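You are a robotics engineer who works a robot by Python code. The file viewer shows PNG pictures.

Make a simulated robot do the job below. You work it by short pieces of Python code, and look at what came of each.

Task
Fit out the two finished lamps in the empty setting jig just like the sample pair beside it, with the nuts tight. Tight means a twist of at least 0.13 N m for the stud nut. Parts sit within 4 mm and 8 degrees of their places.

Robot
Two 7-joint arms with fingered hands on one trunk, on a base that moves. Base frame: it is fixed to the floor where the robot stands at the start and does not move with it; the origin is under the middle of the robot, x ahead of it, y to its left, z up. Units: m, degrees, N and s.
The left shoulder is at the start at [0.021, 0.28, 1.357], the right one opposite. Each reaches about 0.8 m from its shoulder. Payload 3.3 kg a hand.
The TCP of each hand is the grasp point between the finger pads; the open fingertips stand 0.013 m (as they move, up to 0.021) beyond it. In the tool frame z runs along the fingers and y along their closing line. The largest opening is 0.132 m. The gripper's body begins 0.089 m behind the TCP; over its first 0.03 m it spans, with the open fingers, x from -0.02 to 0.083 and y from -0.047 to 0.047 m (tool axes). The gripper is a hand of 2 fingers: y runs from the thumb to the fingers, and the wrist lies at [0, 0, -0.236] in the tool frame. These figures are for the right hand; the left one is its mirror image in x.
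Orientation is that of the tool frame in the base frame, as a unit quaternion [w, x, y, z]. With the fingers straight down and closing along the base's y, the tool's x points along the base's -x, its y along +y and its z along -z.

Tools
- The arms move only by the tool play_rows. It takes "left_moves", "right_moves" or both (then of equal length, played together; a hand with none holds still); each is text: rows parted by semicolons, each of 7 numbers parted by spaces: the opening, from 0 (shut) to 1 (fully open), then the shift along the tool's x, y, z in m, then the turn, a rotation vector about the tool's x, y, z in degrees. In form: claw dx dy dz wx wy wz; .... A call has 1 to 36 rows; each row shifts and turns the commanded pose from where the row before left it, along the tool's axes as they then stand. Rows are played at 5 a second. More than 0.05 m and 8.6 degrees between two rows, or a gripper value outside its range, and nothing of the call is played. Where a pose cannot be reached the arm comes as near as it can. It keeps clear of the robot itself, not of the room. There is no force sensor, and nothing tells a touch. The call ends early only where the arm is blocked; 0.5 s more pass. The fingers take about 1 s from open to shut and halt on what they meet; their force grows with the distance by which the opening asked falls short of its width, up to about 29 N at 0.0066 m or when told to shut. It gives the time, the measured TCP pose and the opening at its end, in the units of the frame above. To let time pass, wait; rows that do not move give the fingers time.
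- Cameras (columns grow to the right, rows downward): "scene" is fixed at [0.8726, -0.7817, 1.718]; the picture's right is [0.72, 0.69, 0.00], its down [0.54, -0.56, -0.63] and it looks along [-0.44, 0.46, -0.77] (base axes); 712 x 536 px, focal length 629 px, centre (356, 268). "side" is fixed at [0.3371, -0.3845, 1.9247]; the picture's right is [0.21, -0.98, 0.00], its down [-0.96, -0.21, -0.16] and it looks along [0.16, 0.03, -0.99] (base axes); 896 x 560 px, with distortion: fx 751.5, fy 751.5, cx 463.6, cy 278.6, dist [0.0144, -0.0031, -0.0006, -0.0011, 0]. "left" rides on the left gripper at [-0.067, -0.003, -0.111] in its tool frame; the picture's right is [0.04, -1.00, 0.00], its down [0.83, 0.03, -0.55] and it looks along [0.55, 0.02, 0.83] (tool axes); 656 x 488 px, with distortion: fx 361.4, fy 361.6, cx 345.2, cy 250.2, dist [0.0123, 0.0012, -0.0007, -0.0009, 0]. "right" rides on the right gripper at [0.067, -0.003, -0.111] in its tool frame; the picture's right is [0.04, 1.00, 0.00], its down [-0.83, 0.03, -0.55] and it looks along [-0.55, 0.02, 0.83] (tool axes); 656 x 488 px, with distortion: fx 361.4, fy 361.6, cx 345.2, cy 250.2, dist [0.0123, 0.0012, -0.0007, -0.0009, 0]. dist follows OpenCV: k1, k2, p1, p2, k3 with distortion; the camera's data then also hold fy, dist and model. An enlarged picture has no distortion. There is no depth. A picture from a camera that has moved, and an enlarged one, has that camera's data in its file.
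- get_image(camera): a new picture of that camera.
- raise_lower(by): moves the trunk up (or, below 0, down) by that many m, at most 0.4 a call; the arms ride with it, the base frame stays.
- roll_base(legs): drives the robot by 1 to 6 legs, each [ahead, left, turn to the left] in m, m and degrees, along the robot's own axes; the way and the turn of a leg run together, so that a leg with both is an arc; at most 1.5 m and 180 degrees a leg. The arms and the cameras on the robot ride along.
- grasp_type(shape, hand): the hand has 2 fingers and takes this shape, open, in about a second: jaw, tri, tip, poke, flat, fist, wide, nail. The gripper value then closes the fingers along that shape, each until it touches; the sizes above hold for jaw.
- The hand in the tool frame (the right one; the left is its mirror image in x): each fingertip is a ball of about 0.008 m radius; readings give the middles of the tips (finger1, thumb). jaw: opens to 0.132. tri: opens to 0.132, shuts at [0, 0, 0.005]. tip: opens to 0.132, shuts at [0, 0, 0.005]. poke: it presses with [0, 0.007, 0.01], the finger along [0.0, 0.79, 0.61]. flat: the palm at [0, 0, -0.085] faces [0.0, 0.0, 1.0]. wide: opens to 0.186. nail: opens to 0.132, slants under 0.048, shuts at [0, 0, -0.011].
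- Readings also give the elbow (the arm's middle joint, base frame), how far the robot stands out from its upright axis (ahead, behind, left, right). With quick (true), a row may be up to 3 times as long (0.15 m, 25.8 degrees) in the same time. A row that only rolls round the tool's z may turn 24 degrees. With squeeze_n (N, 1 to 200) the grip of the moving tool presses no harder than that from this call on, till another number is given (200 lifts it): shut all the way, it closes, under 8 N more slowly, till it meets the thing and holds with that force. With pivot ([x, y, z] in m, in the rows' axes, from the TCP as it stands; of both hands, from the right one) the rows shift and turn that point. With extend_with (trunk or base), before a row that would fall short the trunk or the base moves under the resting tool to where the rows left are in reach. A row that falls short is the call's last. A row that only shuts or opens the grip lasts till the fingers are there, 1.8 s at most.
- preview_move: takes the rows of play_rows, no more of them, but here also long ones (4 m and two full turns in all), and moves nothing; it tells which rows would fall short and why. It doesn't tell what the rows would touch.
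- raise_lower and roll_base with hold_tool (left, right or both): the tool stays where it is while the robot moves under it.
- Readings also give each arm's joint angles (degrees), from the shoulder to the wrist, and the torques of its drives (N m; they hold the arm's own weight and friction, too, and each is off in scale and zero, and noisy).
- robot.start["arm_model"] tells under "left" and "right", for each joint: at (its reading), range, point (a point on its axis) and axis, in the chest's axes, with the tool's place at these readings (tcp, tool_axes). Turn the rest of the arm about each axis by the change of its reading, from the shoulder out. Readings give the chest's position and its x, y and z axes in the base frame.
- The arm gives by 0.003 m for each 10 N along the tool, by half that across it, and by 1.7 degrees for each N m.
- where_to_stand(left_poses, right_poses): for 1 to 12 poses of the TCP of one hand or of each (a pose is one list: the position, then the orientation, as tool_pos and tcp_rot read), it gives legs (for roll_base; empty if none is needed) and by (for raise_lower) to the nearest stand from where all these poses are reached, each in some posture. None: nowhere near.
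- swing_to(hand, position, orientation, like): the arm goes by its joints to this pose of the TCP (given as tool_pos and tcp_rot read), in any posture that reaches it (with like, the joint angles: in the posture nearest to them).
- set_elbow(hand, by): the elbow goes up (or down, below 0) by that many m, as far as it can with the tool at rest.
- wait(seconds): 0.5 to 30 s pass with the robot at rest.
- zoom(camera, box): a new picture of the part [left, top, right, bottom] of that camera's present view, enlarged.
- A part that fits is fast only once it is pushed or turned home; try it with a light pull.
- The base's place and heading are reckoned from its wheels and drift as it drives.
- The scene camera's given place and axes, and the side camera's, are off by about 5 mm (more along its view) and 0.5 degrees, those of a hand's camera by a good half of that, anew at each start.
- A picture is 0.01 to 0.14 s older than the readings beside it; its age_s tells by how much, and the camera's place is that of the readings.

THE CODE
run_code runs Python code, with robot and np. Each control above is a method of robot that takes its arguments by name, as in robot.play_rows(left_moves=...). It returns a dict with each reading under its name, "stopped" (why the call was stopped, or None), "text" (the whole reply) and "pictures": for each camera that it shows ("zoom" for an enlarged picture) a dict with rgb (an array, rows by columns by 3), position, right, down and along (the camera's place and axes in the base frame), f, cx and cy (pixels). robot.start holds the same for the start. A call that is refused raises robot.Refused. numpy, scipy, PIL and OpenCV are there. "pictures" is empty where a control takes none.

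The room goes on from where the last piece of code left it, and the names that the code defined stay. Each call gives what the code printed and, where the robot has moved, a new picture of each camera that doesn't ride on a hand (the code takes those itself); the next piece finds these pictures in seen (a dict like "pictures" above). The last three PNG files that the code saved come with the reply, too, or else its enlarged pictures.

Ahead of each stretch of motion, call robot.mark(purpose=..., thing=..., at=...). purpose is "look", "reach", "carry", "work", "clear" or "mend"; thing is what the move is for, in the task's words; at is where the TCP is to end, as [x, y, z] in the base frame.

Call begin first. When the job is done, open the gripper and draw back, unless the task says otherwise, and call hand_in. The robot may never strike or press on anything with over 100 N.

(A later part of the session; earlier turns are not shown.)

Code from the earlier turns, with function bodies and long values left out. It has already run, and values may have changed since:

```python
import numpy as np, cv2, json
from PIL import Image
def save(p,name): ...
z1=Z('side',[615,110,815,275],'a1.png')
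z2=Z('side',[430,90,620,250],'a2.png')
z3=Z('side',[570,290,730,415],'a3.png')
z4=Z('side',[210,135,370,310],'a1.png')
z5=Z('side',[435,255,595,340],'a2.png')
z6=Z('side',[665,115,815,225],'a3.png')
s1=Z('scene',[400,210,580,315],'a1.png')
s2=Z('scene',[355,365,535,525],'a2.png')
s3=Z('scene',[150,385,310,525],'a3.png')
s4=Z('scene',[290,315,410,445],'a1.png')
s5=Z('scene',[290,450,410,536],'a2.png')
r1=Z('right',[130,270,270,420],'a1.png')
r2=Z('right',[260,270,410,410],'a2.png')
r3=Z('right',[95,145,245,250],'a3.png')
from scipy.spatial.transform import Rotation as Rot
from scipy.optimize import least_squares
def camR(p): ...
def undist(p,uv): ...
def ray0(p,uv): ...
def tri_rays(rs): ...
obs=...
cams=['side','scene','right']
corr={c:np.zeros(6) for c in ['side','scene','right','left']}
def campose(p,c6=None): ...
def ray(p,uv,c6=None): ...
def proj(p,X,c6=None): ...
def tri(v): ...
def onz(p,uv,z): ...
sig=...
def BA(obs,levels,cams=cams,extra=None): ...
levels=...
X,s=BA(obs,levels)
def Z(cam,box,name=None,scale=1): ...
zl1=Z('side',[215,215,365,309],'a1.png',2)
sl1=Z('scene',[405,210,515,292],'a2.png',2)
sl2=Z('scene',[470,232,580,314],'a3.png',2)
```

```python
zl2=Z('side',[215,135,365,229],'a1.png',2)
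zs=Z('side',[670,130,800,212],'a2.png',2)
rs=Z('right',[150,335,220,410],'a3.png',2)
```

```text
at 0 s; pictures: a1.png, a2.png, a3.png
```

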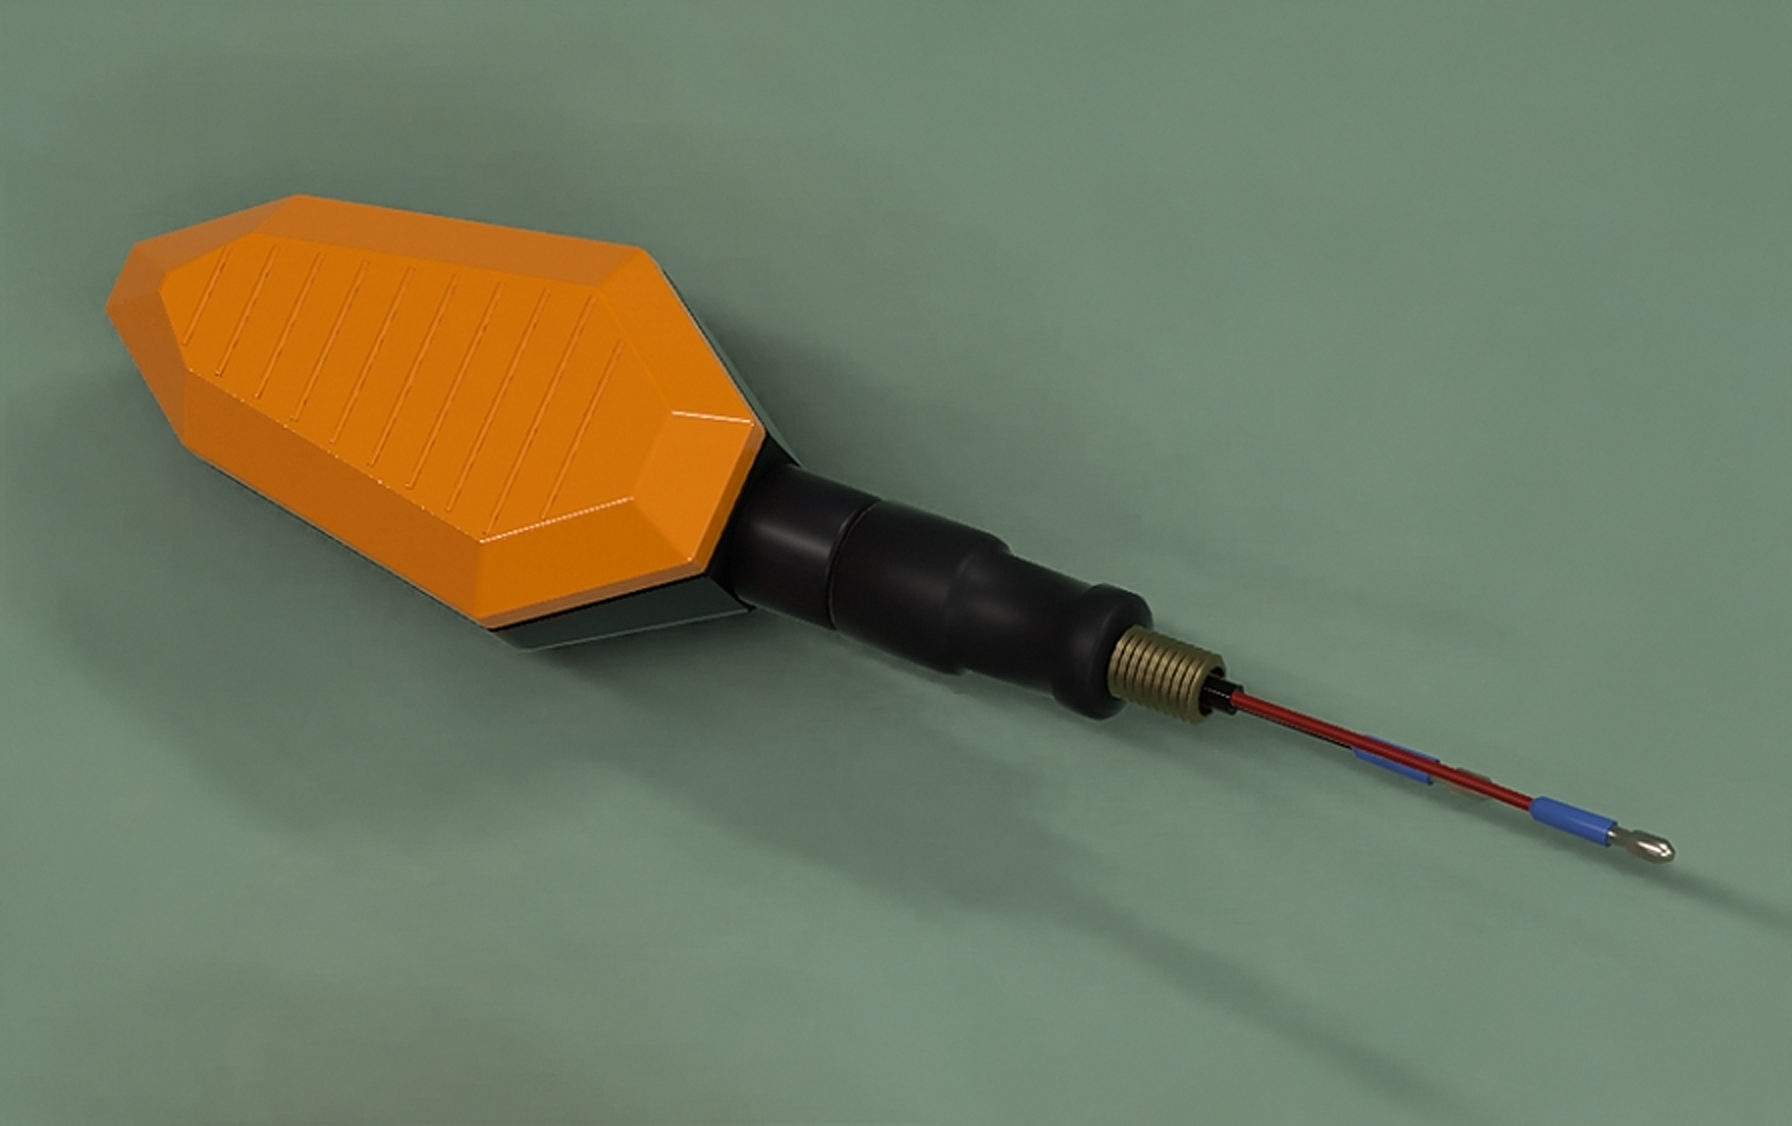

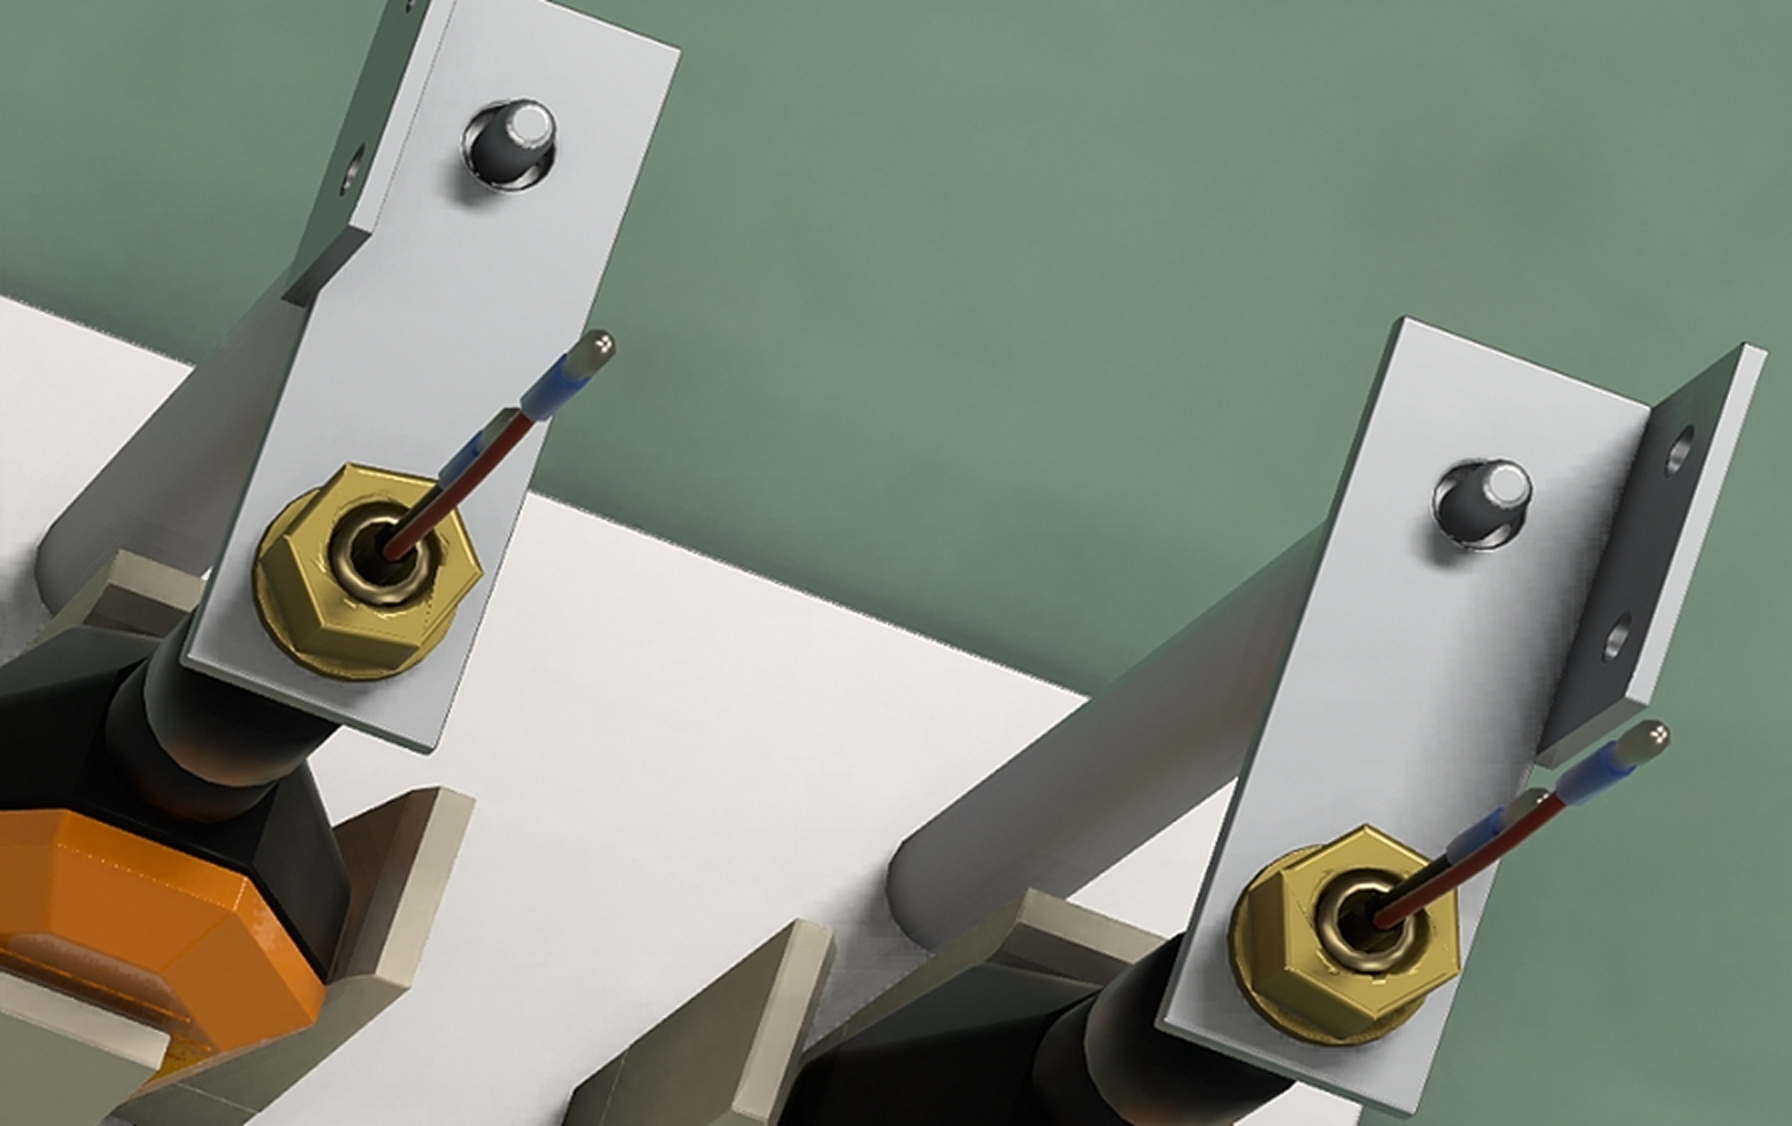

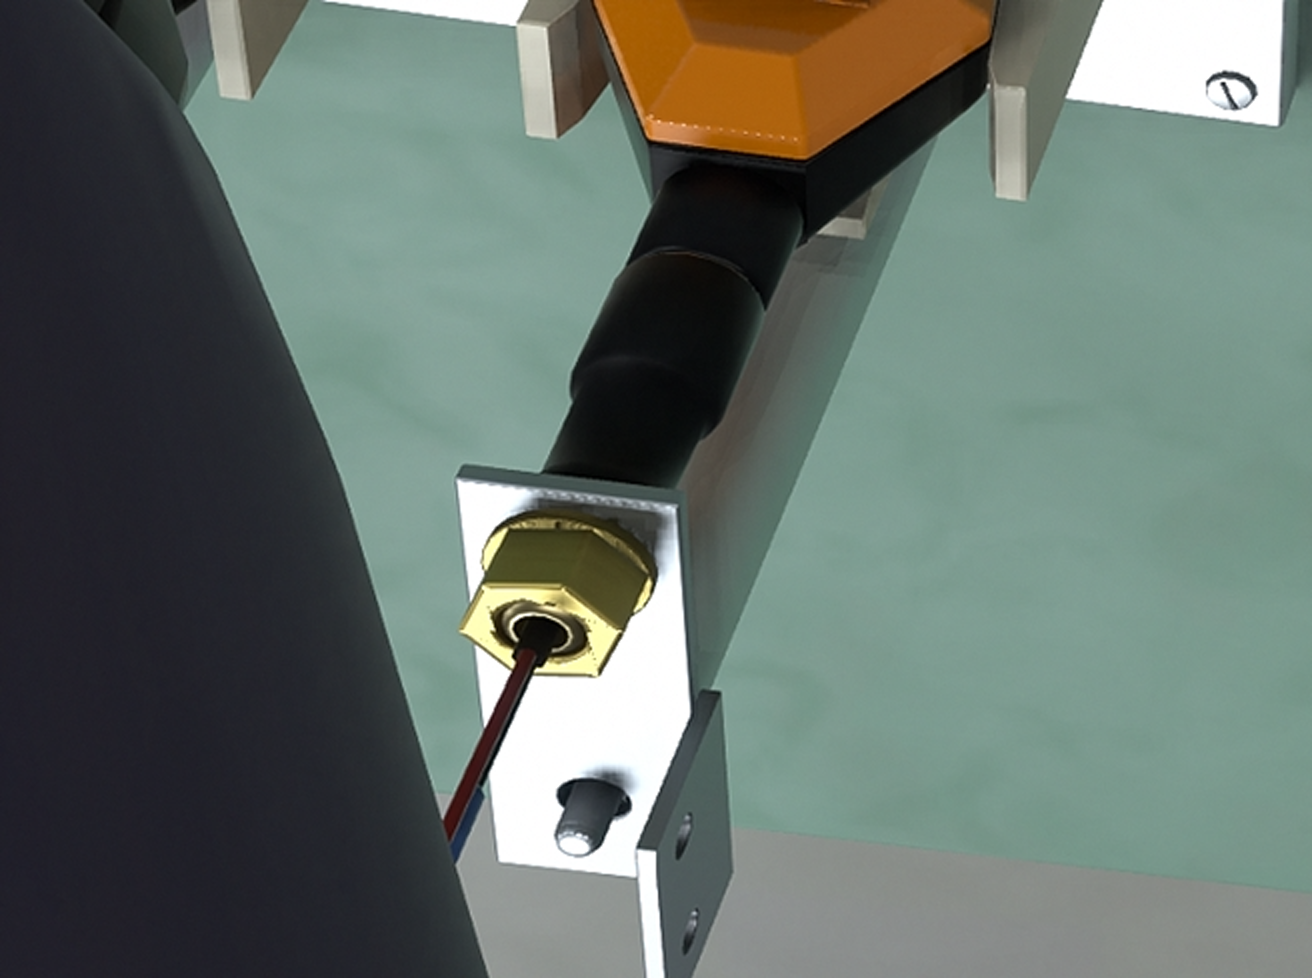

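```python
h=lambda u,v,s=2:((u+.5)/s-.5,(v+.5)/s-.5)
L1={'tFs':((678,434),(907,399)),'tNs':((635,521),(852,347)),'tFw':((610,303),(1043,408)),'tNw':((481,559),(881,260)),'tFn':((262,226),(1229,270)),'tNn':((188,360),(1143,193)),
'oFs':((759,441),(876,461)),'oNs':((693,583),(790,381)),'oFw':((658,255),(1070,478)),'oNw':((473,632),(831,262)),'oFn':((310,180),(1259,332)),'oFt':((141,224),(1281,242)),'oNt':((110,287),(1240,206)),
'stud':((1212,733),(483,652)),'tip':((1677,929),(126,816)),'tip2':((1496,853),(266,757)),'neck':((862,583),(748,528))}
L2={'tFs':((672,412),(903,432)),'tNs':((632,498),(840,378)),'tFw':((599,288),(1042,437)),'tNw':((483,542),(851,287)),'tFn':((253,234),(1208,283)),'tNn':((191,368),(1103,202)),
'oFs':((752,422),(877,501)),'oNs':((691,560),(773,417)),'oFw':((640,248),(1073,509)),'oNw':((480,617),(797,283)),'oFn':((298,195),(1238,346)),'oFt':((135,245),(1244,246)),'oNt':((105,308),(1197,210)),
'stud':((1208,691),(486,714)),'tip':((1675,853),(156,907)),'tip2':((1491,785),(287,837)),'neck':((858,565),(737,568))}
LP=[]
for L,a,b in((L1,zl1,sl1),(L2,zl2,sl2)):
    P={}
    for k,(u,v) in L.items():
        x,e=tri([(a,h(*u)),(b,h(*v))]);P[k]=x;print(k,x,np.round(e[0]*1000,2))
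    LP.append(P)
def frame_lamp(P):
    # a: along stud, n: lens normal
    T=np.array([P[k] for k in P if k[0]=='t' and k[1] in 'FN']);O=np.array([P[k] for k in ['oFs','oNs','oFw','oNw','oFn','oFt','oNt']])
    A=np.vstack([T-T.mean(0),O-O.mean(0)]);n=np.linalg.svd(A)[2][2];n*=np.sign(n[2])
    a=(P['oFs']+P['oNs'])/2-(P['oFt']+P['oNt'])/2;a-=n*(a@n);a/=np.linalg.norm(a)
    w=np.cross(a,n)
    return np.array([n,w,a]).T
for P in LP:
    F=frame_lamp(P);print(F.T)
    for k in P: print(k,(P[k]-P['stud'])@F*1000)
```

```text
tFs [ 0.4872 -0.066   0.8357] 0.24
tNs [ 0.4755 -0.0637  0.8361] 0.21
tFw [ 0.5017 -0.0529  0.8343] 0.02
tNw [ 0.4671 -0.0457  0.8343] 0.0
tFn [ 0.5026 -0.0063  0.8279] 0.18
tNn [ 0.4841 -0.0018  0.8274] 0.36
oFs [ 0.4891 -0.0746  0.8308] 0.32
oNs [ 0.4704 -0.0708  0.8304] 0.0
oFw [ 0.5098 -0.0552  0.8274] 0.18
oNw [ 0.4588 -0.045   0.8271] 0.13
oFn [ 0.5106 -0.0085  0.822 ] 0.02
oFt [0.501  0.0118 0.8186] 0.13
oNt [0.4923 0.0134 0.8188] 0.11
stud [ 0.467  -0.1362  0.8227] 0.01
tip [ 0.4544 -0.2002  0.8321] 0.36
tip2 [ 0.4593 -0.1753  0.8272] 0.3
neck [ 0.4769 -0.0871  0.8164] 0.45
tFs [ 0.6078 -0.0335  0.8362] 0.21
tNs [ 0.596  -0.0315  0.8364] 0.14
tFw [ 0.6219 -0.0199  0.8349] 0.08
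tNw [ 0.5869 -0.014   0.834 ] 0.23
tFn [0.6212 0.0272 0.8277] 0.02
tNn [0.6022 0.0298 0.8282] 0.25
oFs [ 0.6103 -0.0416  0.8303] 0.08
oNs [ 0.5913 -0.0388  0.8302] 0.13
oFw [ 0.6301 -0.0211  0.827 ] 0.23
oNw [ 0.5789 -0.014   0.8283] 0.06
oFn [0.629  0.0252 0.8217] 0.04
oFt [0.6187 0.0447 0.8191] 0.03
oNt [0.6099 0.0464 0.8187] 0.03
stud [ 0.5905 -0.1045  0.8229] 0.21
tip [ 0.5807 -0.169   0.8324] 0.34
tip2 [ 0.585  -0.1437  0.8276] 0.64
neck [ 0.5987 -0.055   0.8171] 0.49
[[ 0.018   0.1323  0.991 ]
 [-0.9811  0.1934 -0.008 ]
 [-0.1927 -0.9722  0.1333]]
tFs [ 22.575   -6.3672 -70.4293]
tNs [ 23.0554   5.5711 -70.3241]
tFw [ 23.1958 -18.0649 -86.0774]
tNw [ 23.4839  17.2336 -86.4386]
tFn [  22.988    -9.8898 -132.4057]
tNn [  22.8159    9.1251 -133.2756]
oFs [ 16.6161  -9.8922 -63.0658]
oNs [ 16.4252   9.2547 -63.1543]
oFw [ 16.1375 -26.3999 -86.3306]
oNw [ 16.3214  25.5981 -86.4897]
oFn [  17.0422  -18.0939 -132.6247]
oFt [  16.1508   -4.7192 -150.9679]
oNt [  16.441     4.0818 -150.8043]
stud [0. 0. 0.]
tip [ 0.6912 -0.1013 65.931 ]
tip2 [-0.8236 -0.0698 40.1045]
neck [  0.5085  -0.2243 -50.5223]
[[ 0.0239  0.1295  0.9913]
 [-0.9877  0.1564  0.0034]
 [-0.1546 -0.9792  0.1316]]
tFs [ 22.8515  -5.9571 -70.4392]
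tNs [ 22.9902   6.0777 -70.5707]
tFw [ 23.6616 -17.7229 -86.1146]
tNw [ 22.657   17.7484 -86.5761]
tFn [  22.5354   -9.6961 -133.0581]
tNn [  22.9097    9.4852 -132.637 ]
oFs [ 15.9442  -9.7178 -63.6531]
oNs [ 15.8247   9.5811 -63.5203]
oFw [ 15.8799 -26.0022 -87.2638]
oNw [ 16.8043  25.6297 -86.1108]
oFn [  16.5941  -17.7451 -133.1418]
oFt [  16.2754   -4.5418 -150.9604]
oNt [  15.8668    4.4052 -151.2964]
stud [0. 0. 0.]
tip [ 0.8314 -0.338  65.9473]
tip2 [-0.4917 -0.6939 39.8473]
neck [  0.8628  -0.3762 -50.5225]
at 0 s; pictures: none, as the robot has not moved
```

```python
zj=Z('side',[450,130,600,224],'a1.png',2)
sj=Z('scene',[385,370,515,475],'a2.png',2)
rj=Z('right',[275,280,385,350],'a3.png',2)
```

```text
at 0 s; pictures: a1.png, a2.png, a3.png
```

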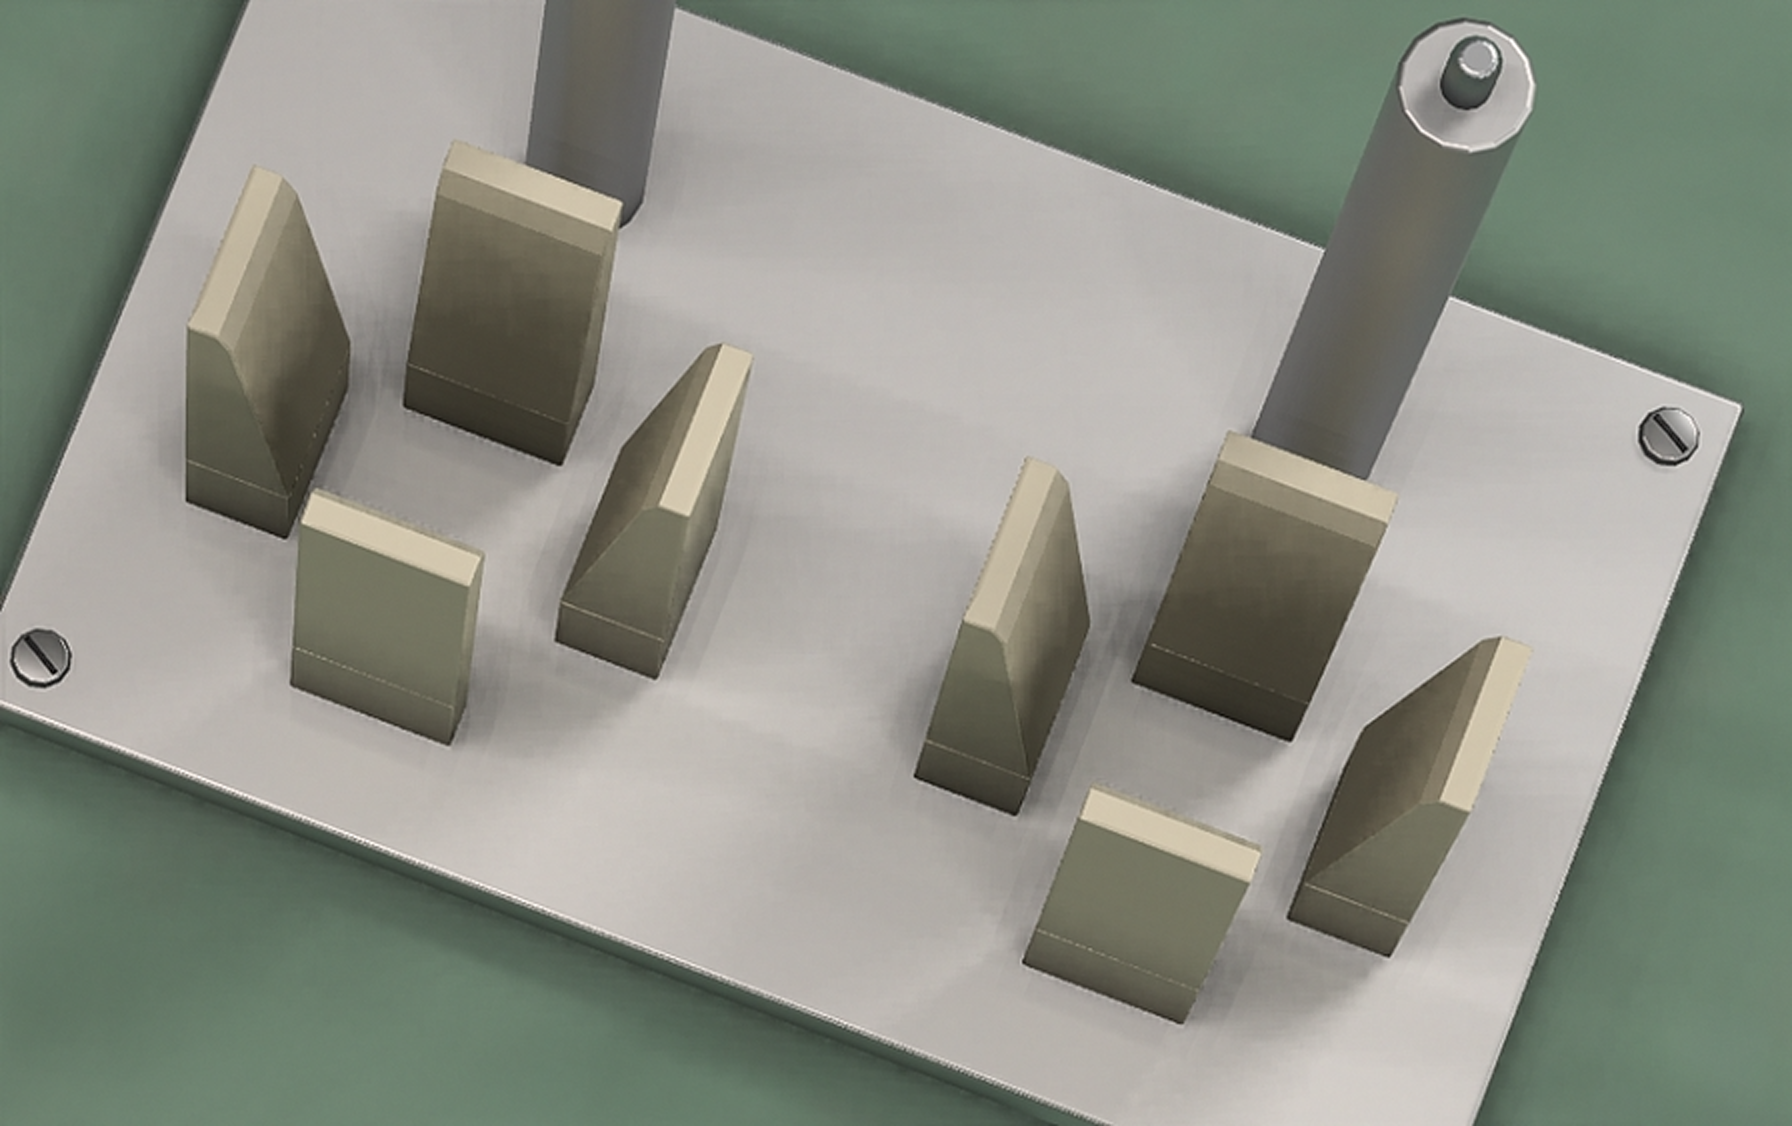

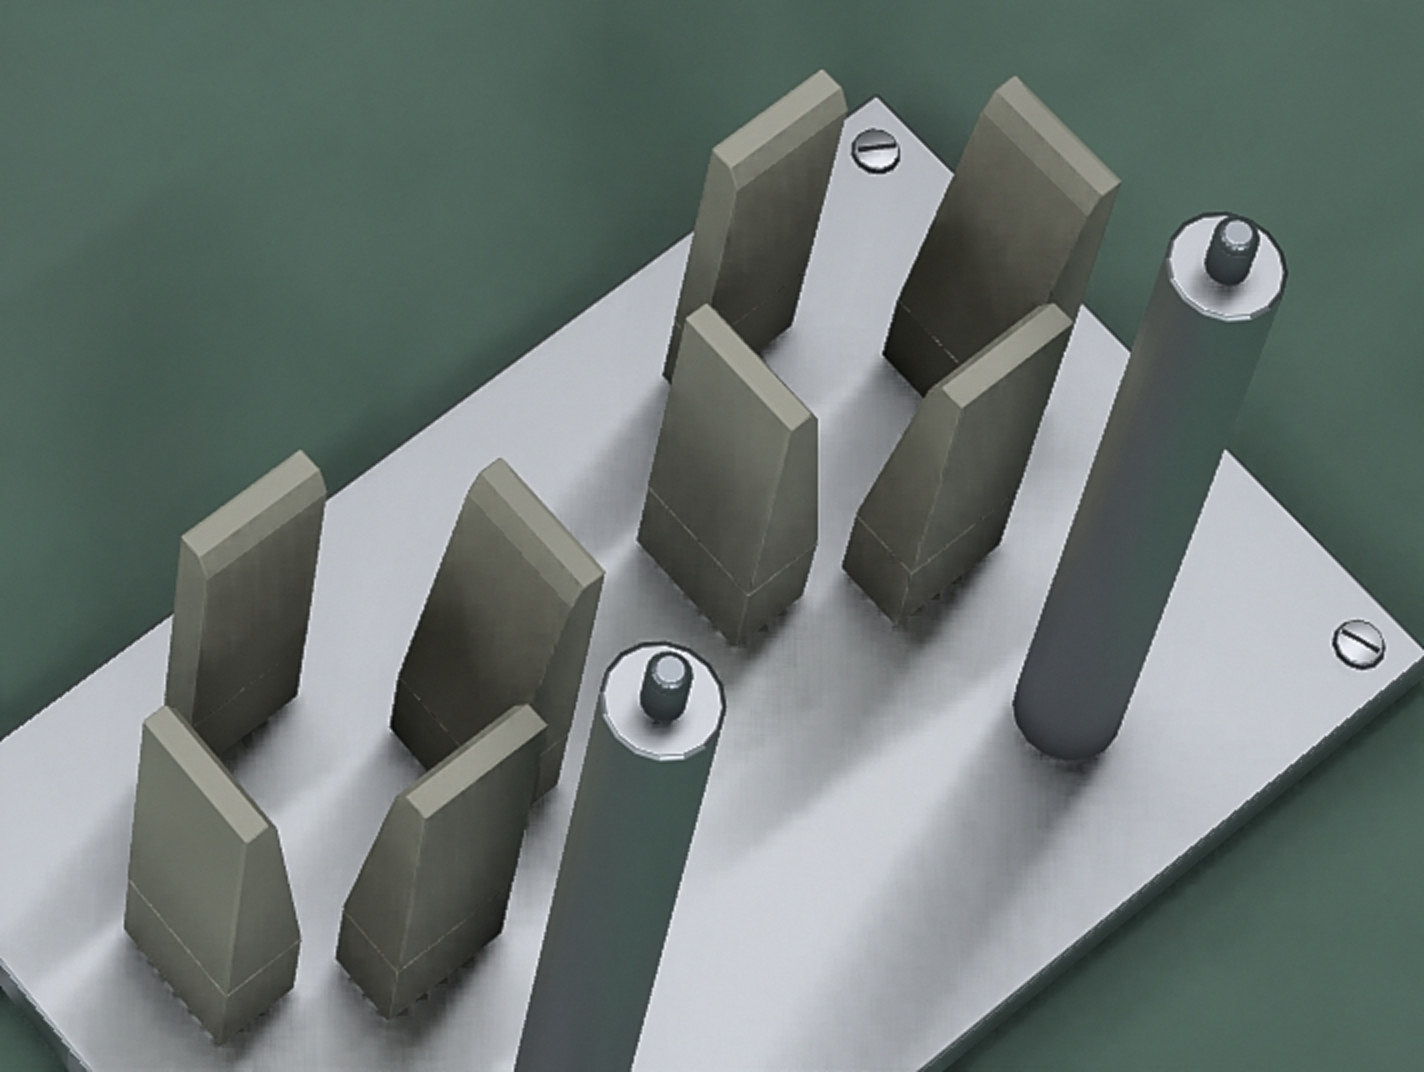

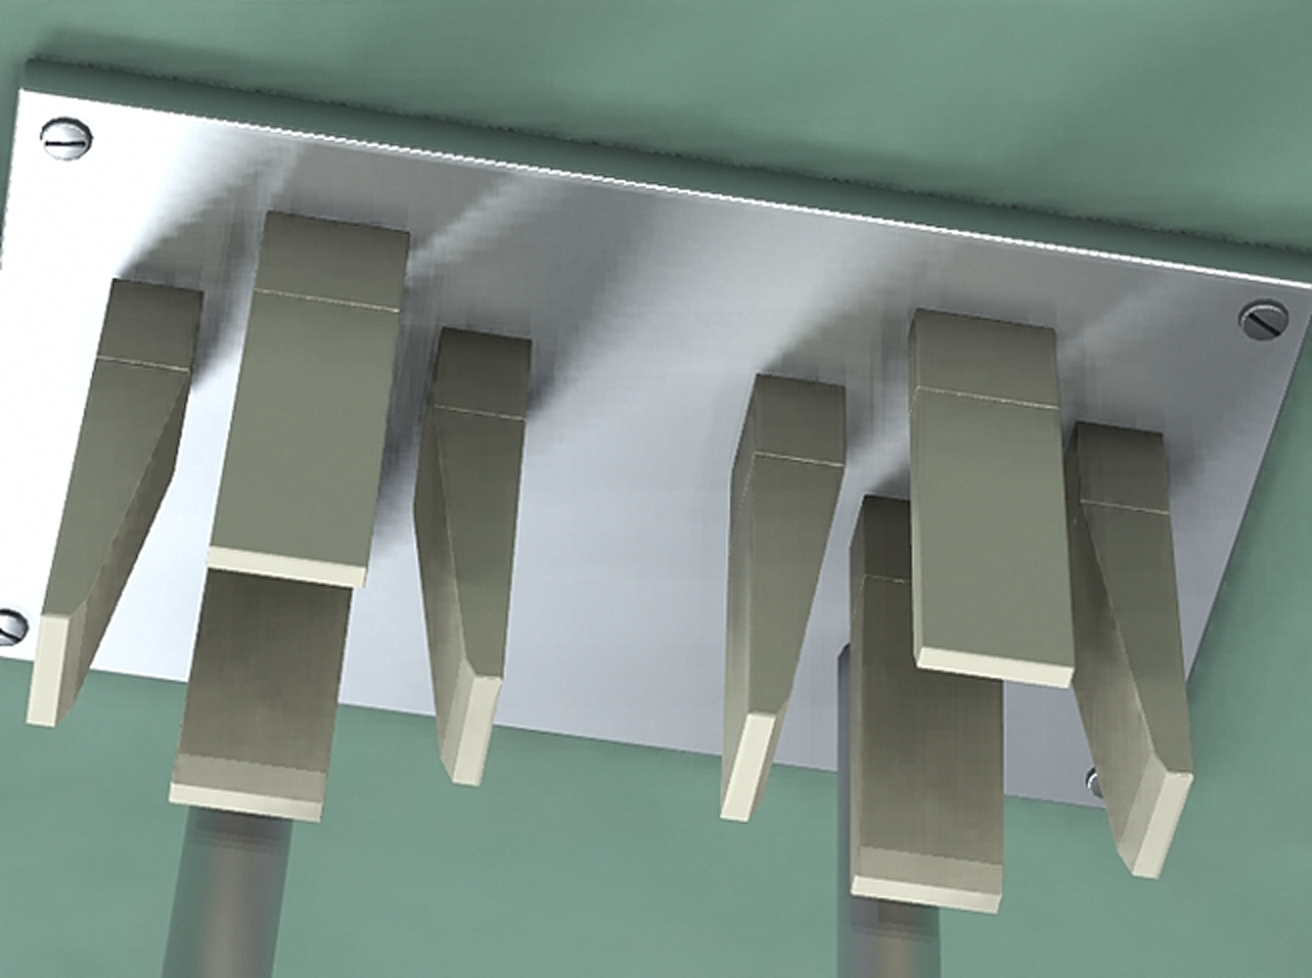

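```python
ex=(X['jFL']-X['jNL']+X['jFR']-X['jNR']);ey=(X['jFL']-X['jFR']+X['jNL']-X['jNR'])
yawJ=(np.arctan2(ex[1],ex[0])+np.arctan2(ey[1],ey[0])*2-np.pi)/3; print(np.degrees([np.arctan2(ex[1],ex[0]),np.arctan2(ey[1],ey[0]),yawJ]))
RJ=Rot.from_rotvec([0,0,yawJ]).as_matrix()
oJ=np.array([*X['postL'][:2],0])
J=lambda x:np.round((x-oJ)@RJ*1000,1)
W={'leftwall_outer_near_top':((188,324),(1016,75),(1193,773)),'leftwall_outer_far_top':((255,166),(1121,181),(1158,878)),
'rightwall_outer_near_top':((687,514),(686,318),(750,713)),'rightwall_outer_far_top':((753,353),(792,431),(722,818)),
'near_outer_left_top':((301,523),(822,69),(1074,668)),'near_outer_right_top':((472,585),(713,148),(920,649)),
'far_outer_left_top':((454,142),(1072,320),(998,912)),'far_outer_right_top':((623,202),(961,407),(851,894))}
for k,(a,b,c) in W.items():
    x,e=tri([(zj,h(*a)),(sj,h(*b)),(rj,h(*c))]);print(k,J(x),np.round(np.array(e)*1000,1))
for k,a,b in [('leftwall inner near bottom',(286,538),(883,353)),('rightwall outer near bottom',(657,679),(638,540)),('far inner right bottom',(561,465),(843,566)),('far inner right kink',(567,425),(857,516))]:
    x,e=tri([(zj,h(*a)),(sj,h(*b))]);print(k,J(x),np.round(np.array(e)*1000,1))
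for k,a in [('rightwall inner near bottom',(556,641)),('near outer left bottom',(291,686)),('near outer r bottom',(451,745)),('far inner left bottom',(404,407))]:
    print(k,J(onz(zj,h(*a),0.8035)))
print('near inner left bottom',J(onz(sj,h(792,325),0.8035)))
for k in X: print(k,J(X[k]))
# brackets
B1={'nl':(67,422),'nr':(155,458),'fl':(172,160),'fr':(258,195),'big':(128,396),'small':(194.5,231)}
for k,v in B1.items(): print(k,onz(z5,v,0.7982))
print('big d',np.linalg.norm(onz(z5,(107,396),.7982)-onz(z5,(150,396),.7982)),'small d',np.linalg.norm(onz(z5,(177.5,231),.7982)-onz(z5,(211.5,231),.7982)))
print('flange top b1', tri([(z5,(271,186)),(s4,(445,183))]),tri([(z5,(218,319)),(s4,(387,119))]))
print('washer od,id',np.linalg.norm(onz(z3,(255,221),.81)-onz(z3,(317,221),.81)),np.linalg.norm(onz(z3,(270,221),.81)-onz(z3,(302,221),.81)))
print('nut ac',np.linalg.norm(onz(z3,(451,360),.808)-onz(z3,(511,361),.808)),'af',np.linalg.norm(onz(z3,(481,334),.808)-onz(z3,(481,387),.808)),'id',np.linalg.norm(onz(z3,(465,360),.808)-onz(z3,(498,360),.808)))
```

```text
[-8.9831 81.083  -8.939 ]
leftwall_outer_near_top [-59.1  32.7 875.9] [0.2 0.1 0.2]
leftwall_outer_far_top [-37.3  32.5 876.3] [0.1 0.1 0.1]
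rightwall_outer_near_top [-59.3 -32.5 876.2] [0.3 0.3 0. ]
rightwall_outer_far_top [-37.2 -32.5 876.1] [0.1 0.2 0.1]
near_outer_left_top [-77.2  10.8 876.2] [0.1 0.1 0.1]
near_outer_right_top [-77.1 -11.3 876.7] [0.1 0.  0.1]
far_outer_left_top [-25.6  11.  876.4] [0.1 0.1 0.1]
far_outer_right_top [-25.3 -11.  876.5] [0.1 0.2 0.1]
leftwall inner near bottom [-59.   18.7 804.8] [0. 0.]
rightwall outer near bottom [-58.9 -32.5 804.6] [0.1 0.1]
far inner right bottom [-36.9 -10.8 804.9] [0.1 0.1]
far inner right kink [-36.9 -10.8 821.9] [0. 0.]
rightwall inner near bottom [-58.7 -18.6 803.5]
near outer left bottom [-76.8  11.1 803.5]
near outer r bottom [-76.6 -11.  803.5]
far inner left bottom [-36.6  11.  803.5]
near inner left bottom [-71.5  11.4 803.5]
jNL [-85.4  42.2 804.9]
jFL [ 19.4  42.2 804.9]
jFR [  19.4 -142.9  805. ]
jNR [ -85.2 -142.8  804.9]
pinL [ -0.2  -0.2 952.6]
pinR [  -0.3 -100.7  952.5]
postL [  0.    0.  943.5]
postR [  -0.1 -100.7  943.5]
tFL [-176.9 -239.8  801.3]
tNL [-261.6 -239.8  801.3]
tFR [-176.9 -404.8  801.3]
tNR [-261.3 -404.8  801.4]
w1 [-219.2 -266.9  809.8]
w2 [-219.3 -307.2  809.7]
n1 [-238.6 -342.2  807.8]
n2 [-219.8 -384.6  806.9]
b1big [-273.6  -39.3  798.2]
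b1small [-225.3  -39.6  798.2]
b2big [-205.4 -154.8  798.2]
b2small [-163.6 -179.   798.2]
l1tip [-297.4  113.   832.4]
l2tip [-177.4  163.2  832.7]
l1stud [-294.3  176.7  823.7]
l2stud [-177.5  227.1  824.4]
sFL [  79.6 -229.5  804.9]
sNL [ -25.  -229.4  805. ]
sWire [  11.5 -271.7 1022.5]
sNut [  11.6 -272.   955.4]
sPin [  61.2 -272.1  950.4]
nl [ 0.4437 -0.3394  0.7982]
nr [ 0.4394 -0.3646  0.7982]
fl [ 0.5195 -0.3516  0.7982]
fr [ 0.5151 -0.3764  0.7982]
big [ 0.4541 -0.3539  0.7982]
small [ 0.5018 -0.3617  0.7982]
big d 0.011563394149197723 small d 0.009201024487601694
flange top b1 (array([ 0.5152, -0.3794,  0.8176]), [np.float64(1.645404700538516e-05), np.float64(1.6454047005321993e-05)]) (array([ 0.4774, -0.3733,  0.8167]), [np.float64(5.239292318133484e-05), np.float64(5.2392923181420147e-05)])
washer od,id 0.0204286736012178 0.010543831533860095
nut ac 0.019670363628527556 af 0.017276134913858328 id 0.010824796411572093
at 0 s; pictures: none, as the robot has not moved
```

```python
zt=Z('side',[590,310,720,392],'a1.png',2)
st=Z('scene',[175,410,280,495],'a2.png',2)
rt=Z('right',[120,170,225,230],'a3.png',2)
```

```text
at 0 s; pictures: a1.png, a2.png, a3.png
```

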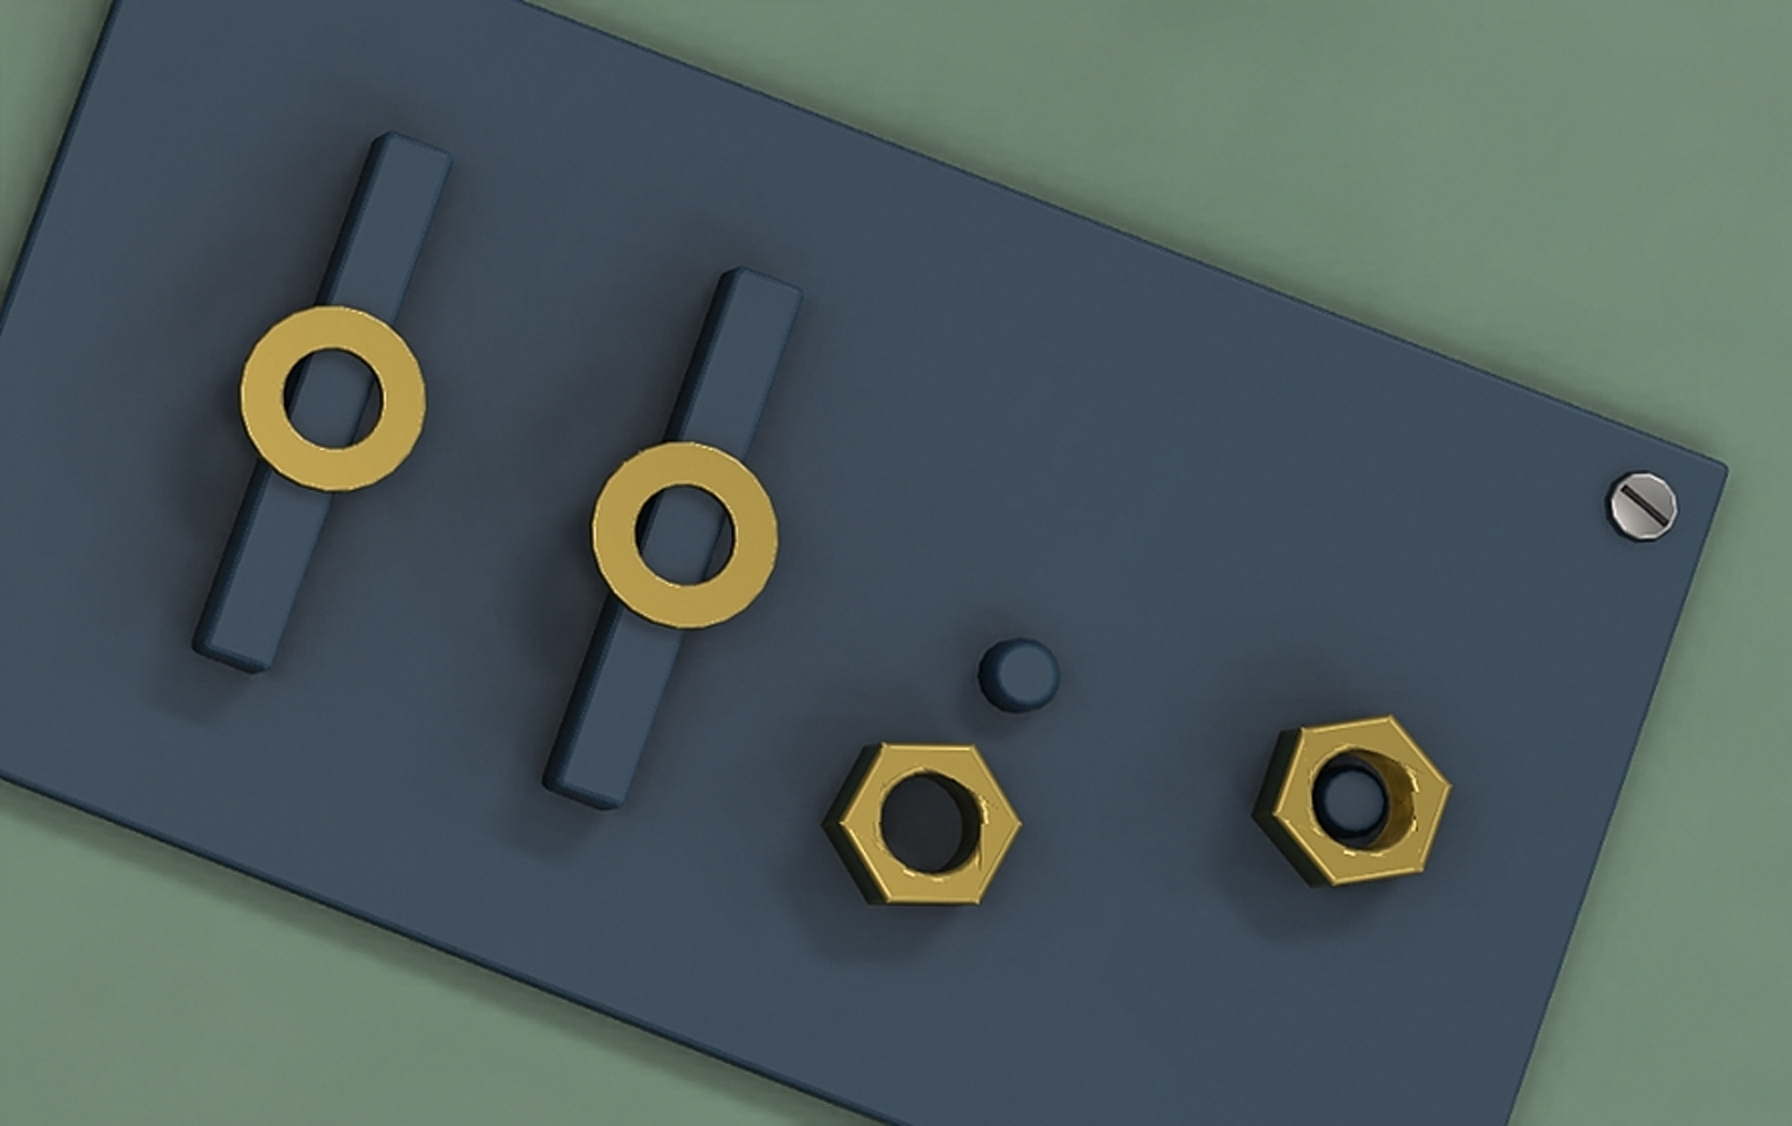

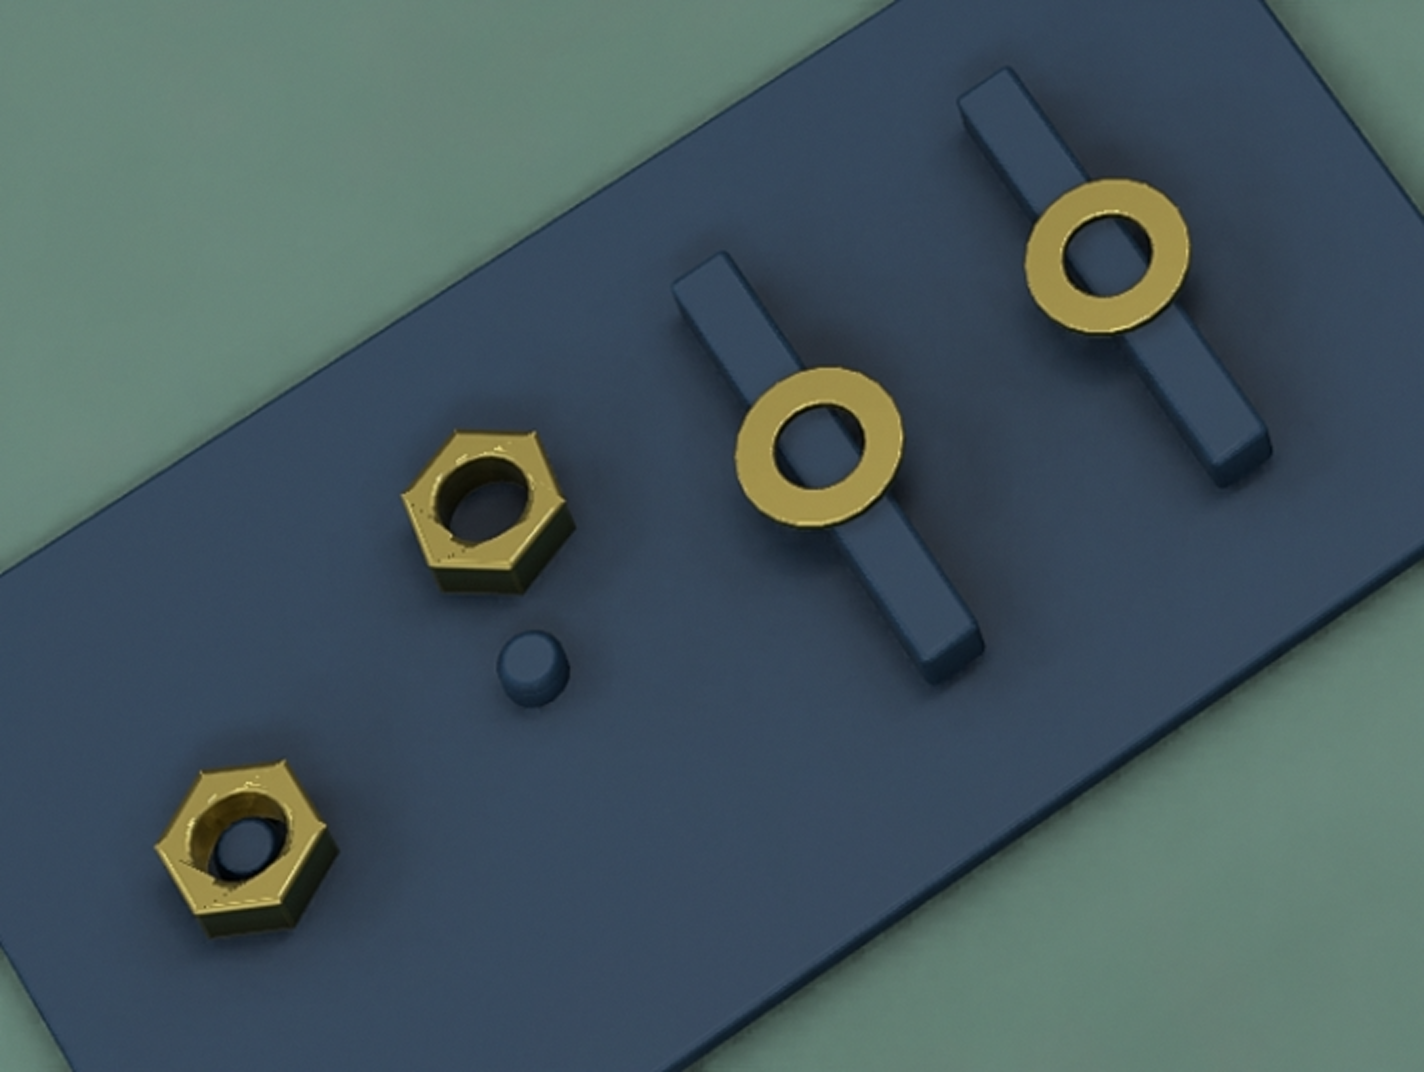

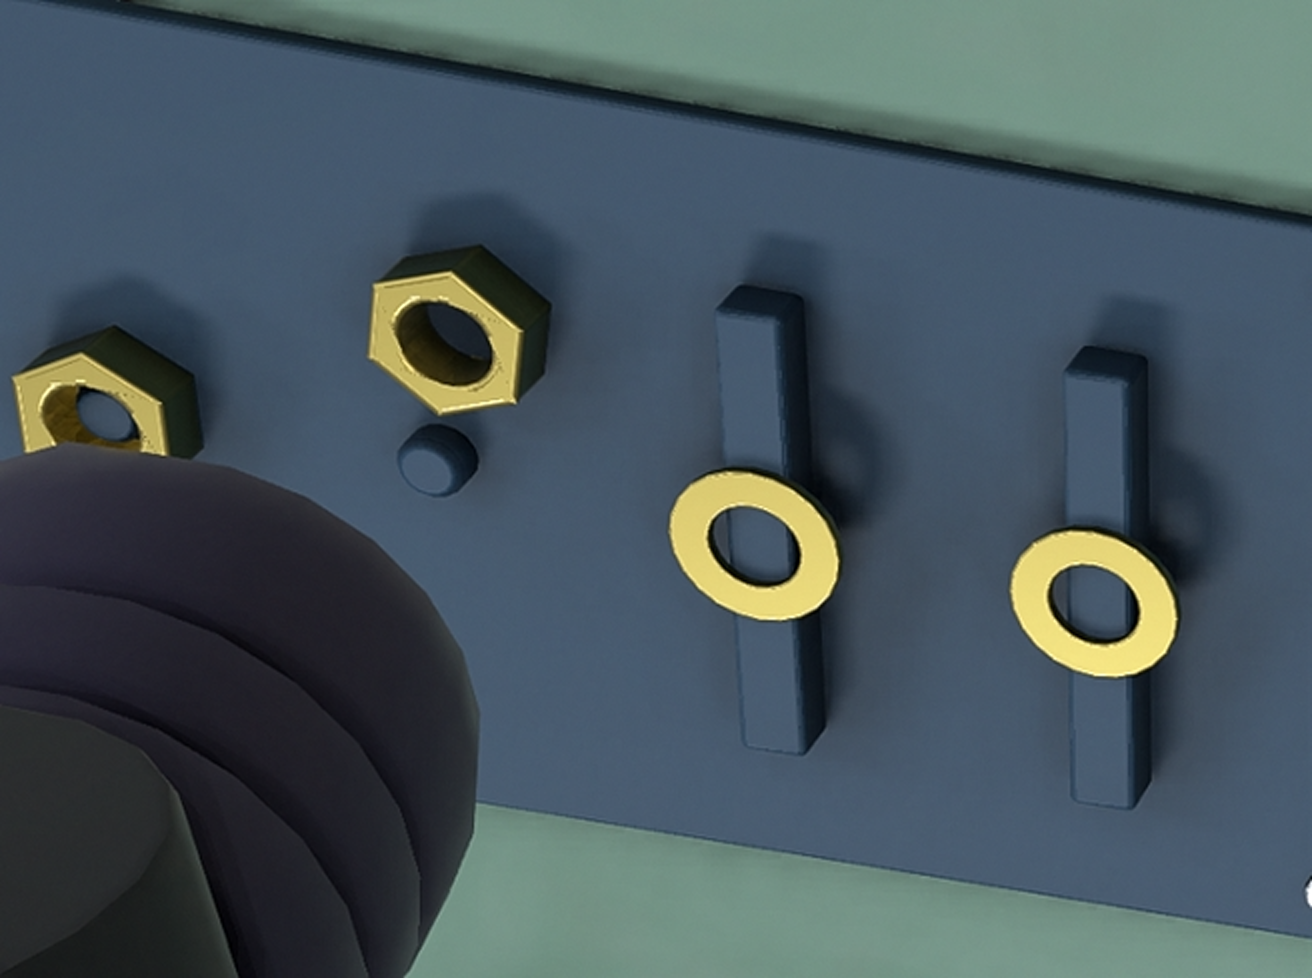

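```python
f1=Z('scene',[170,0,320,150],'a1.png',2)
f2=Z('side',[0,270,230,430],'a2.png',1)
# table edge
for uv in [(53,212),(866,533),(400,350)]:
    p=robot.start['pictures']['side'];p['cam']='side'
    print(onz(p,uv,0.796))
```

```text
[0.4792 0.2874 0.796 ]
[ 0.2782 -0.9955  0.796 ]
[ 0.3885 -0.2797  0.796 ]
at 0 s; pictures: a1.png, a2.png
```

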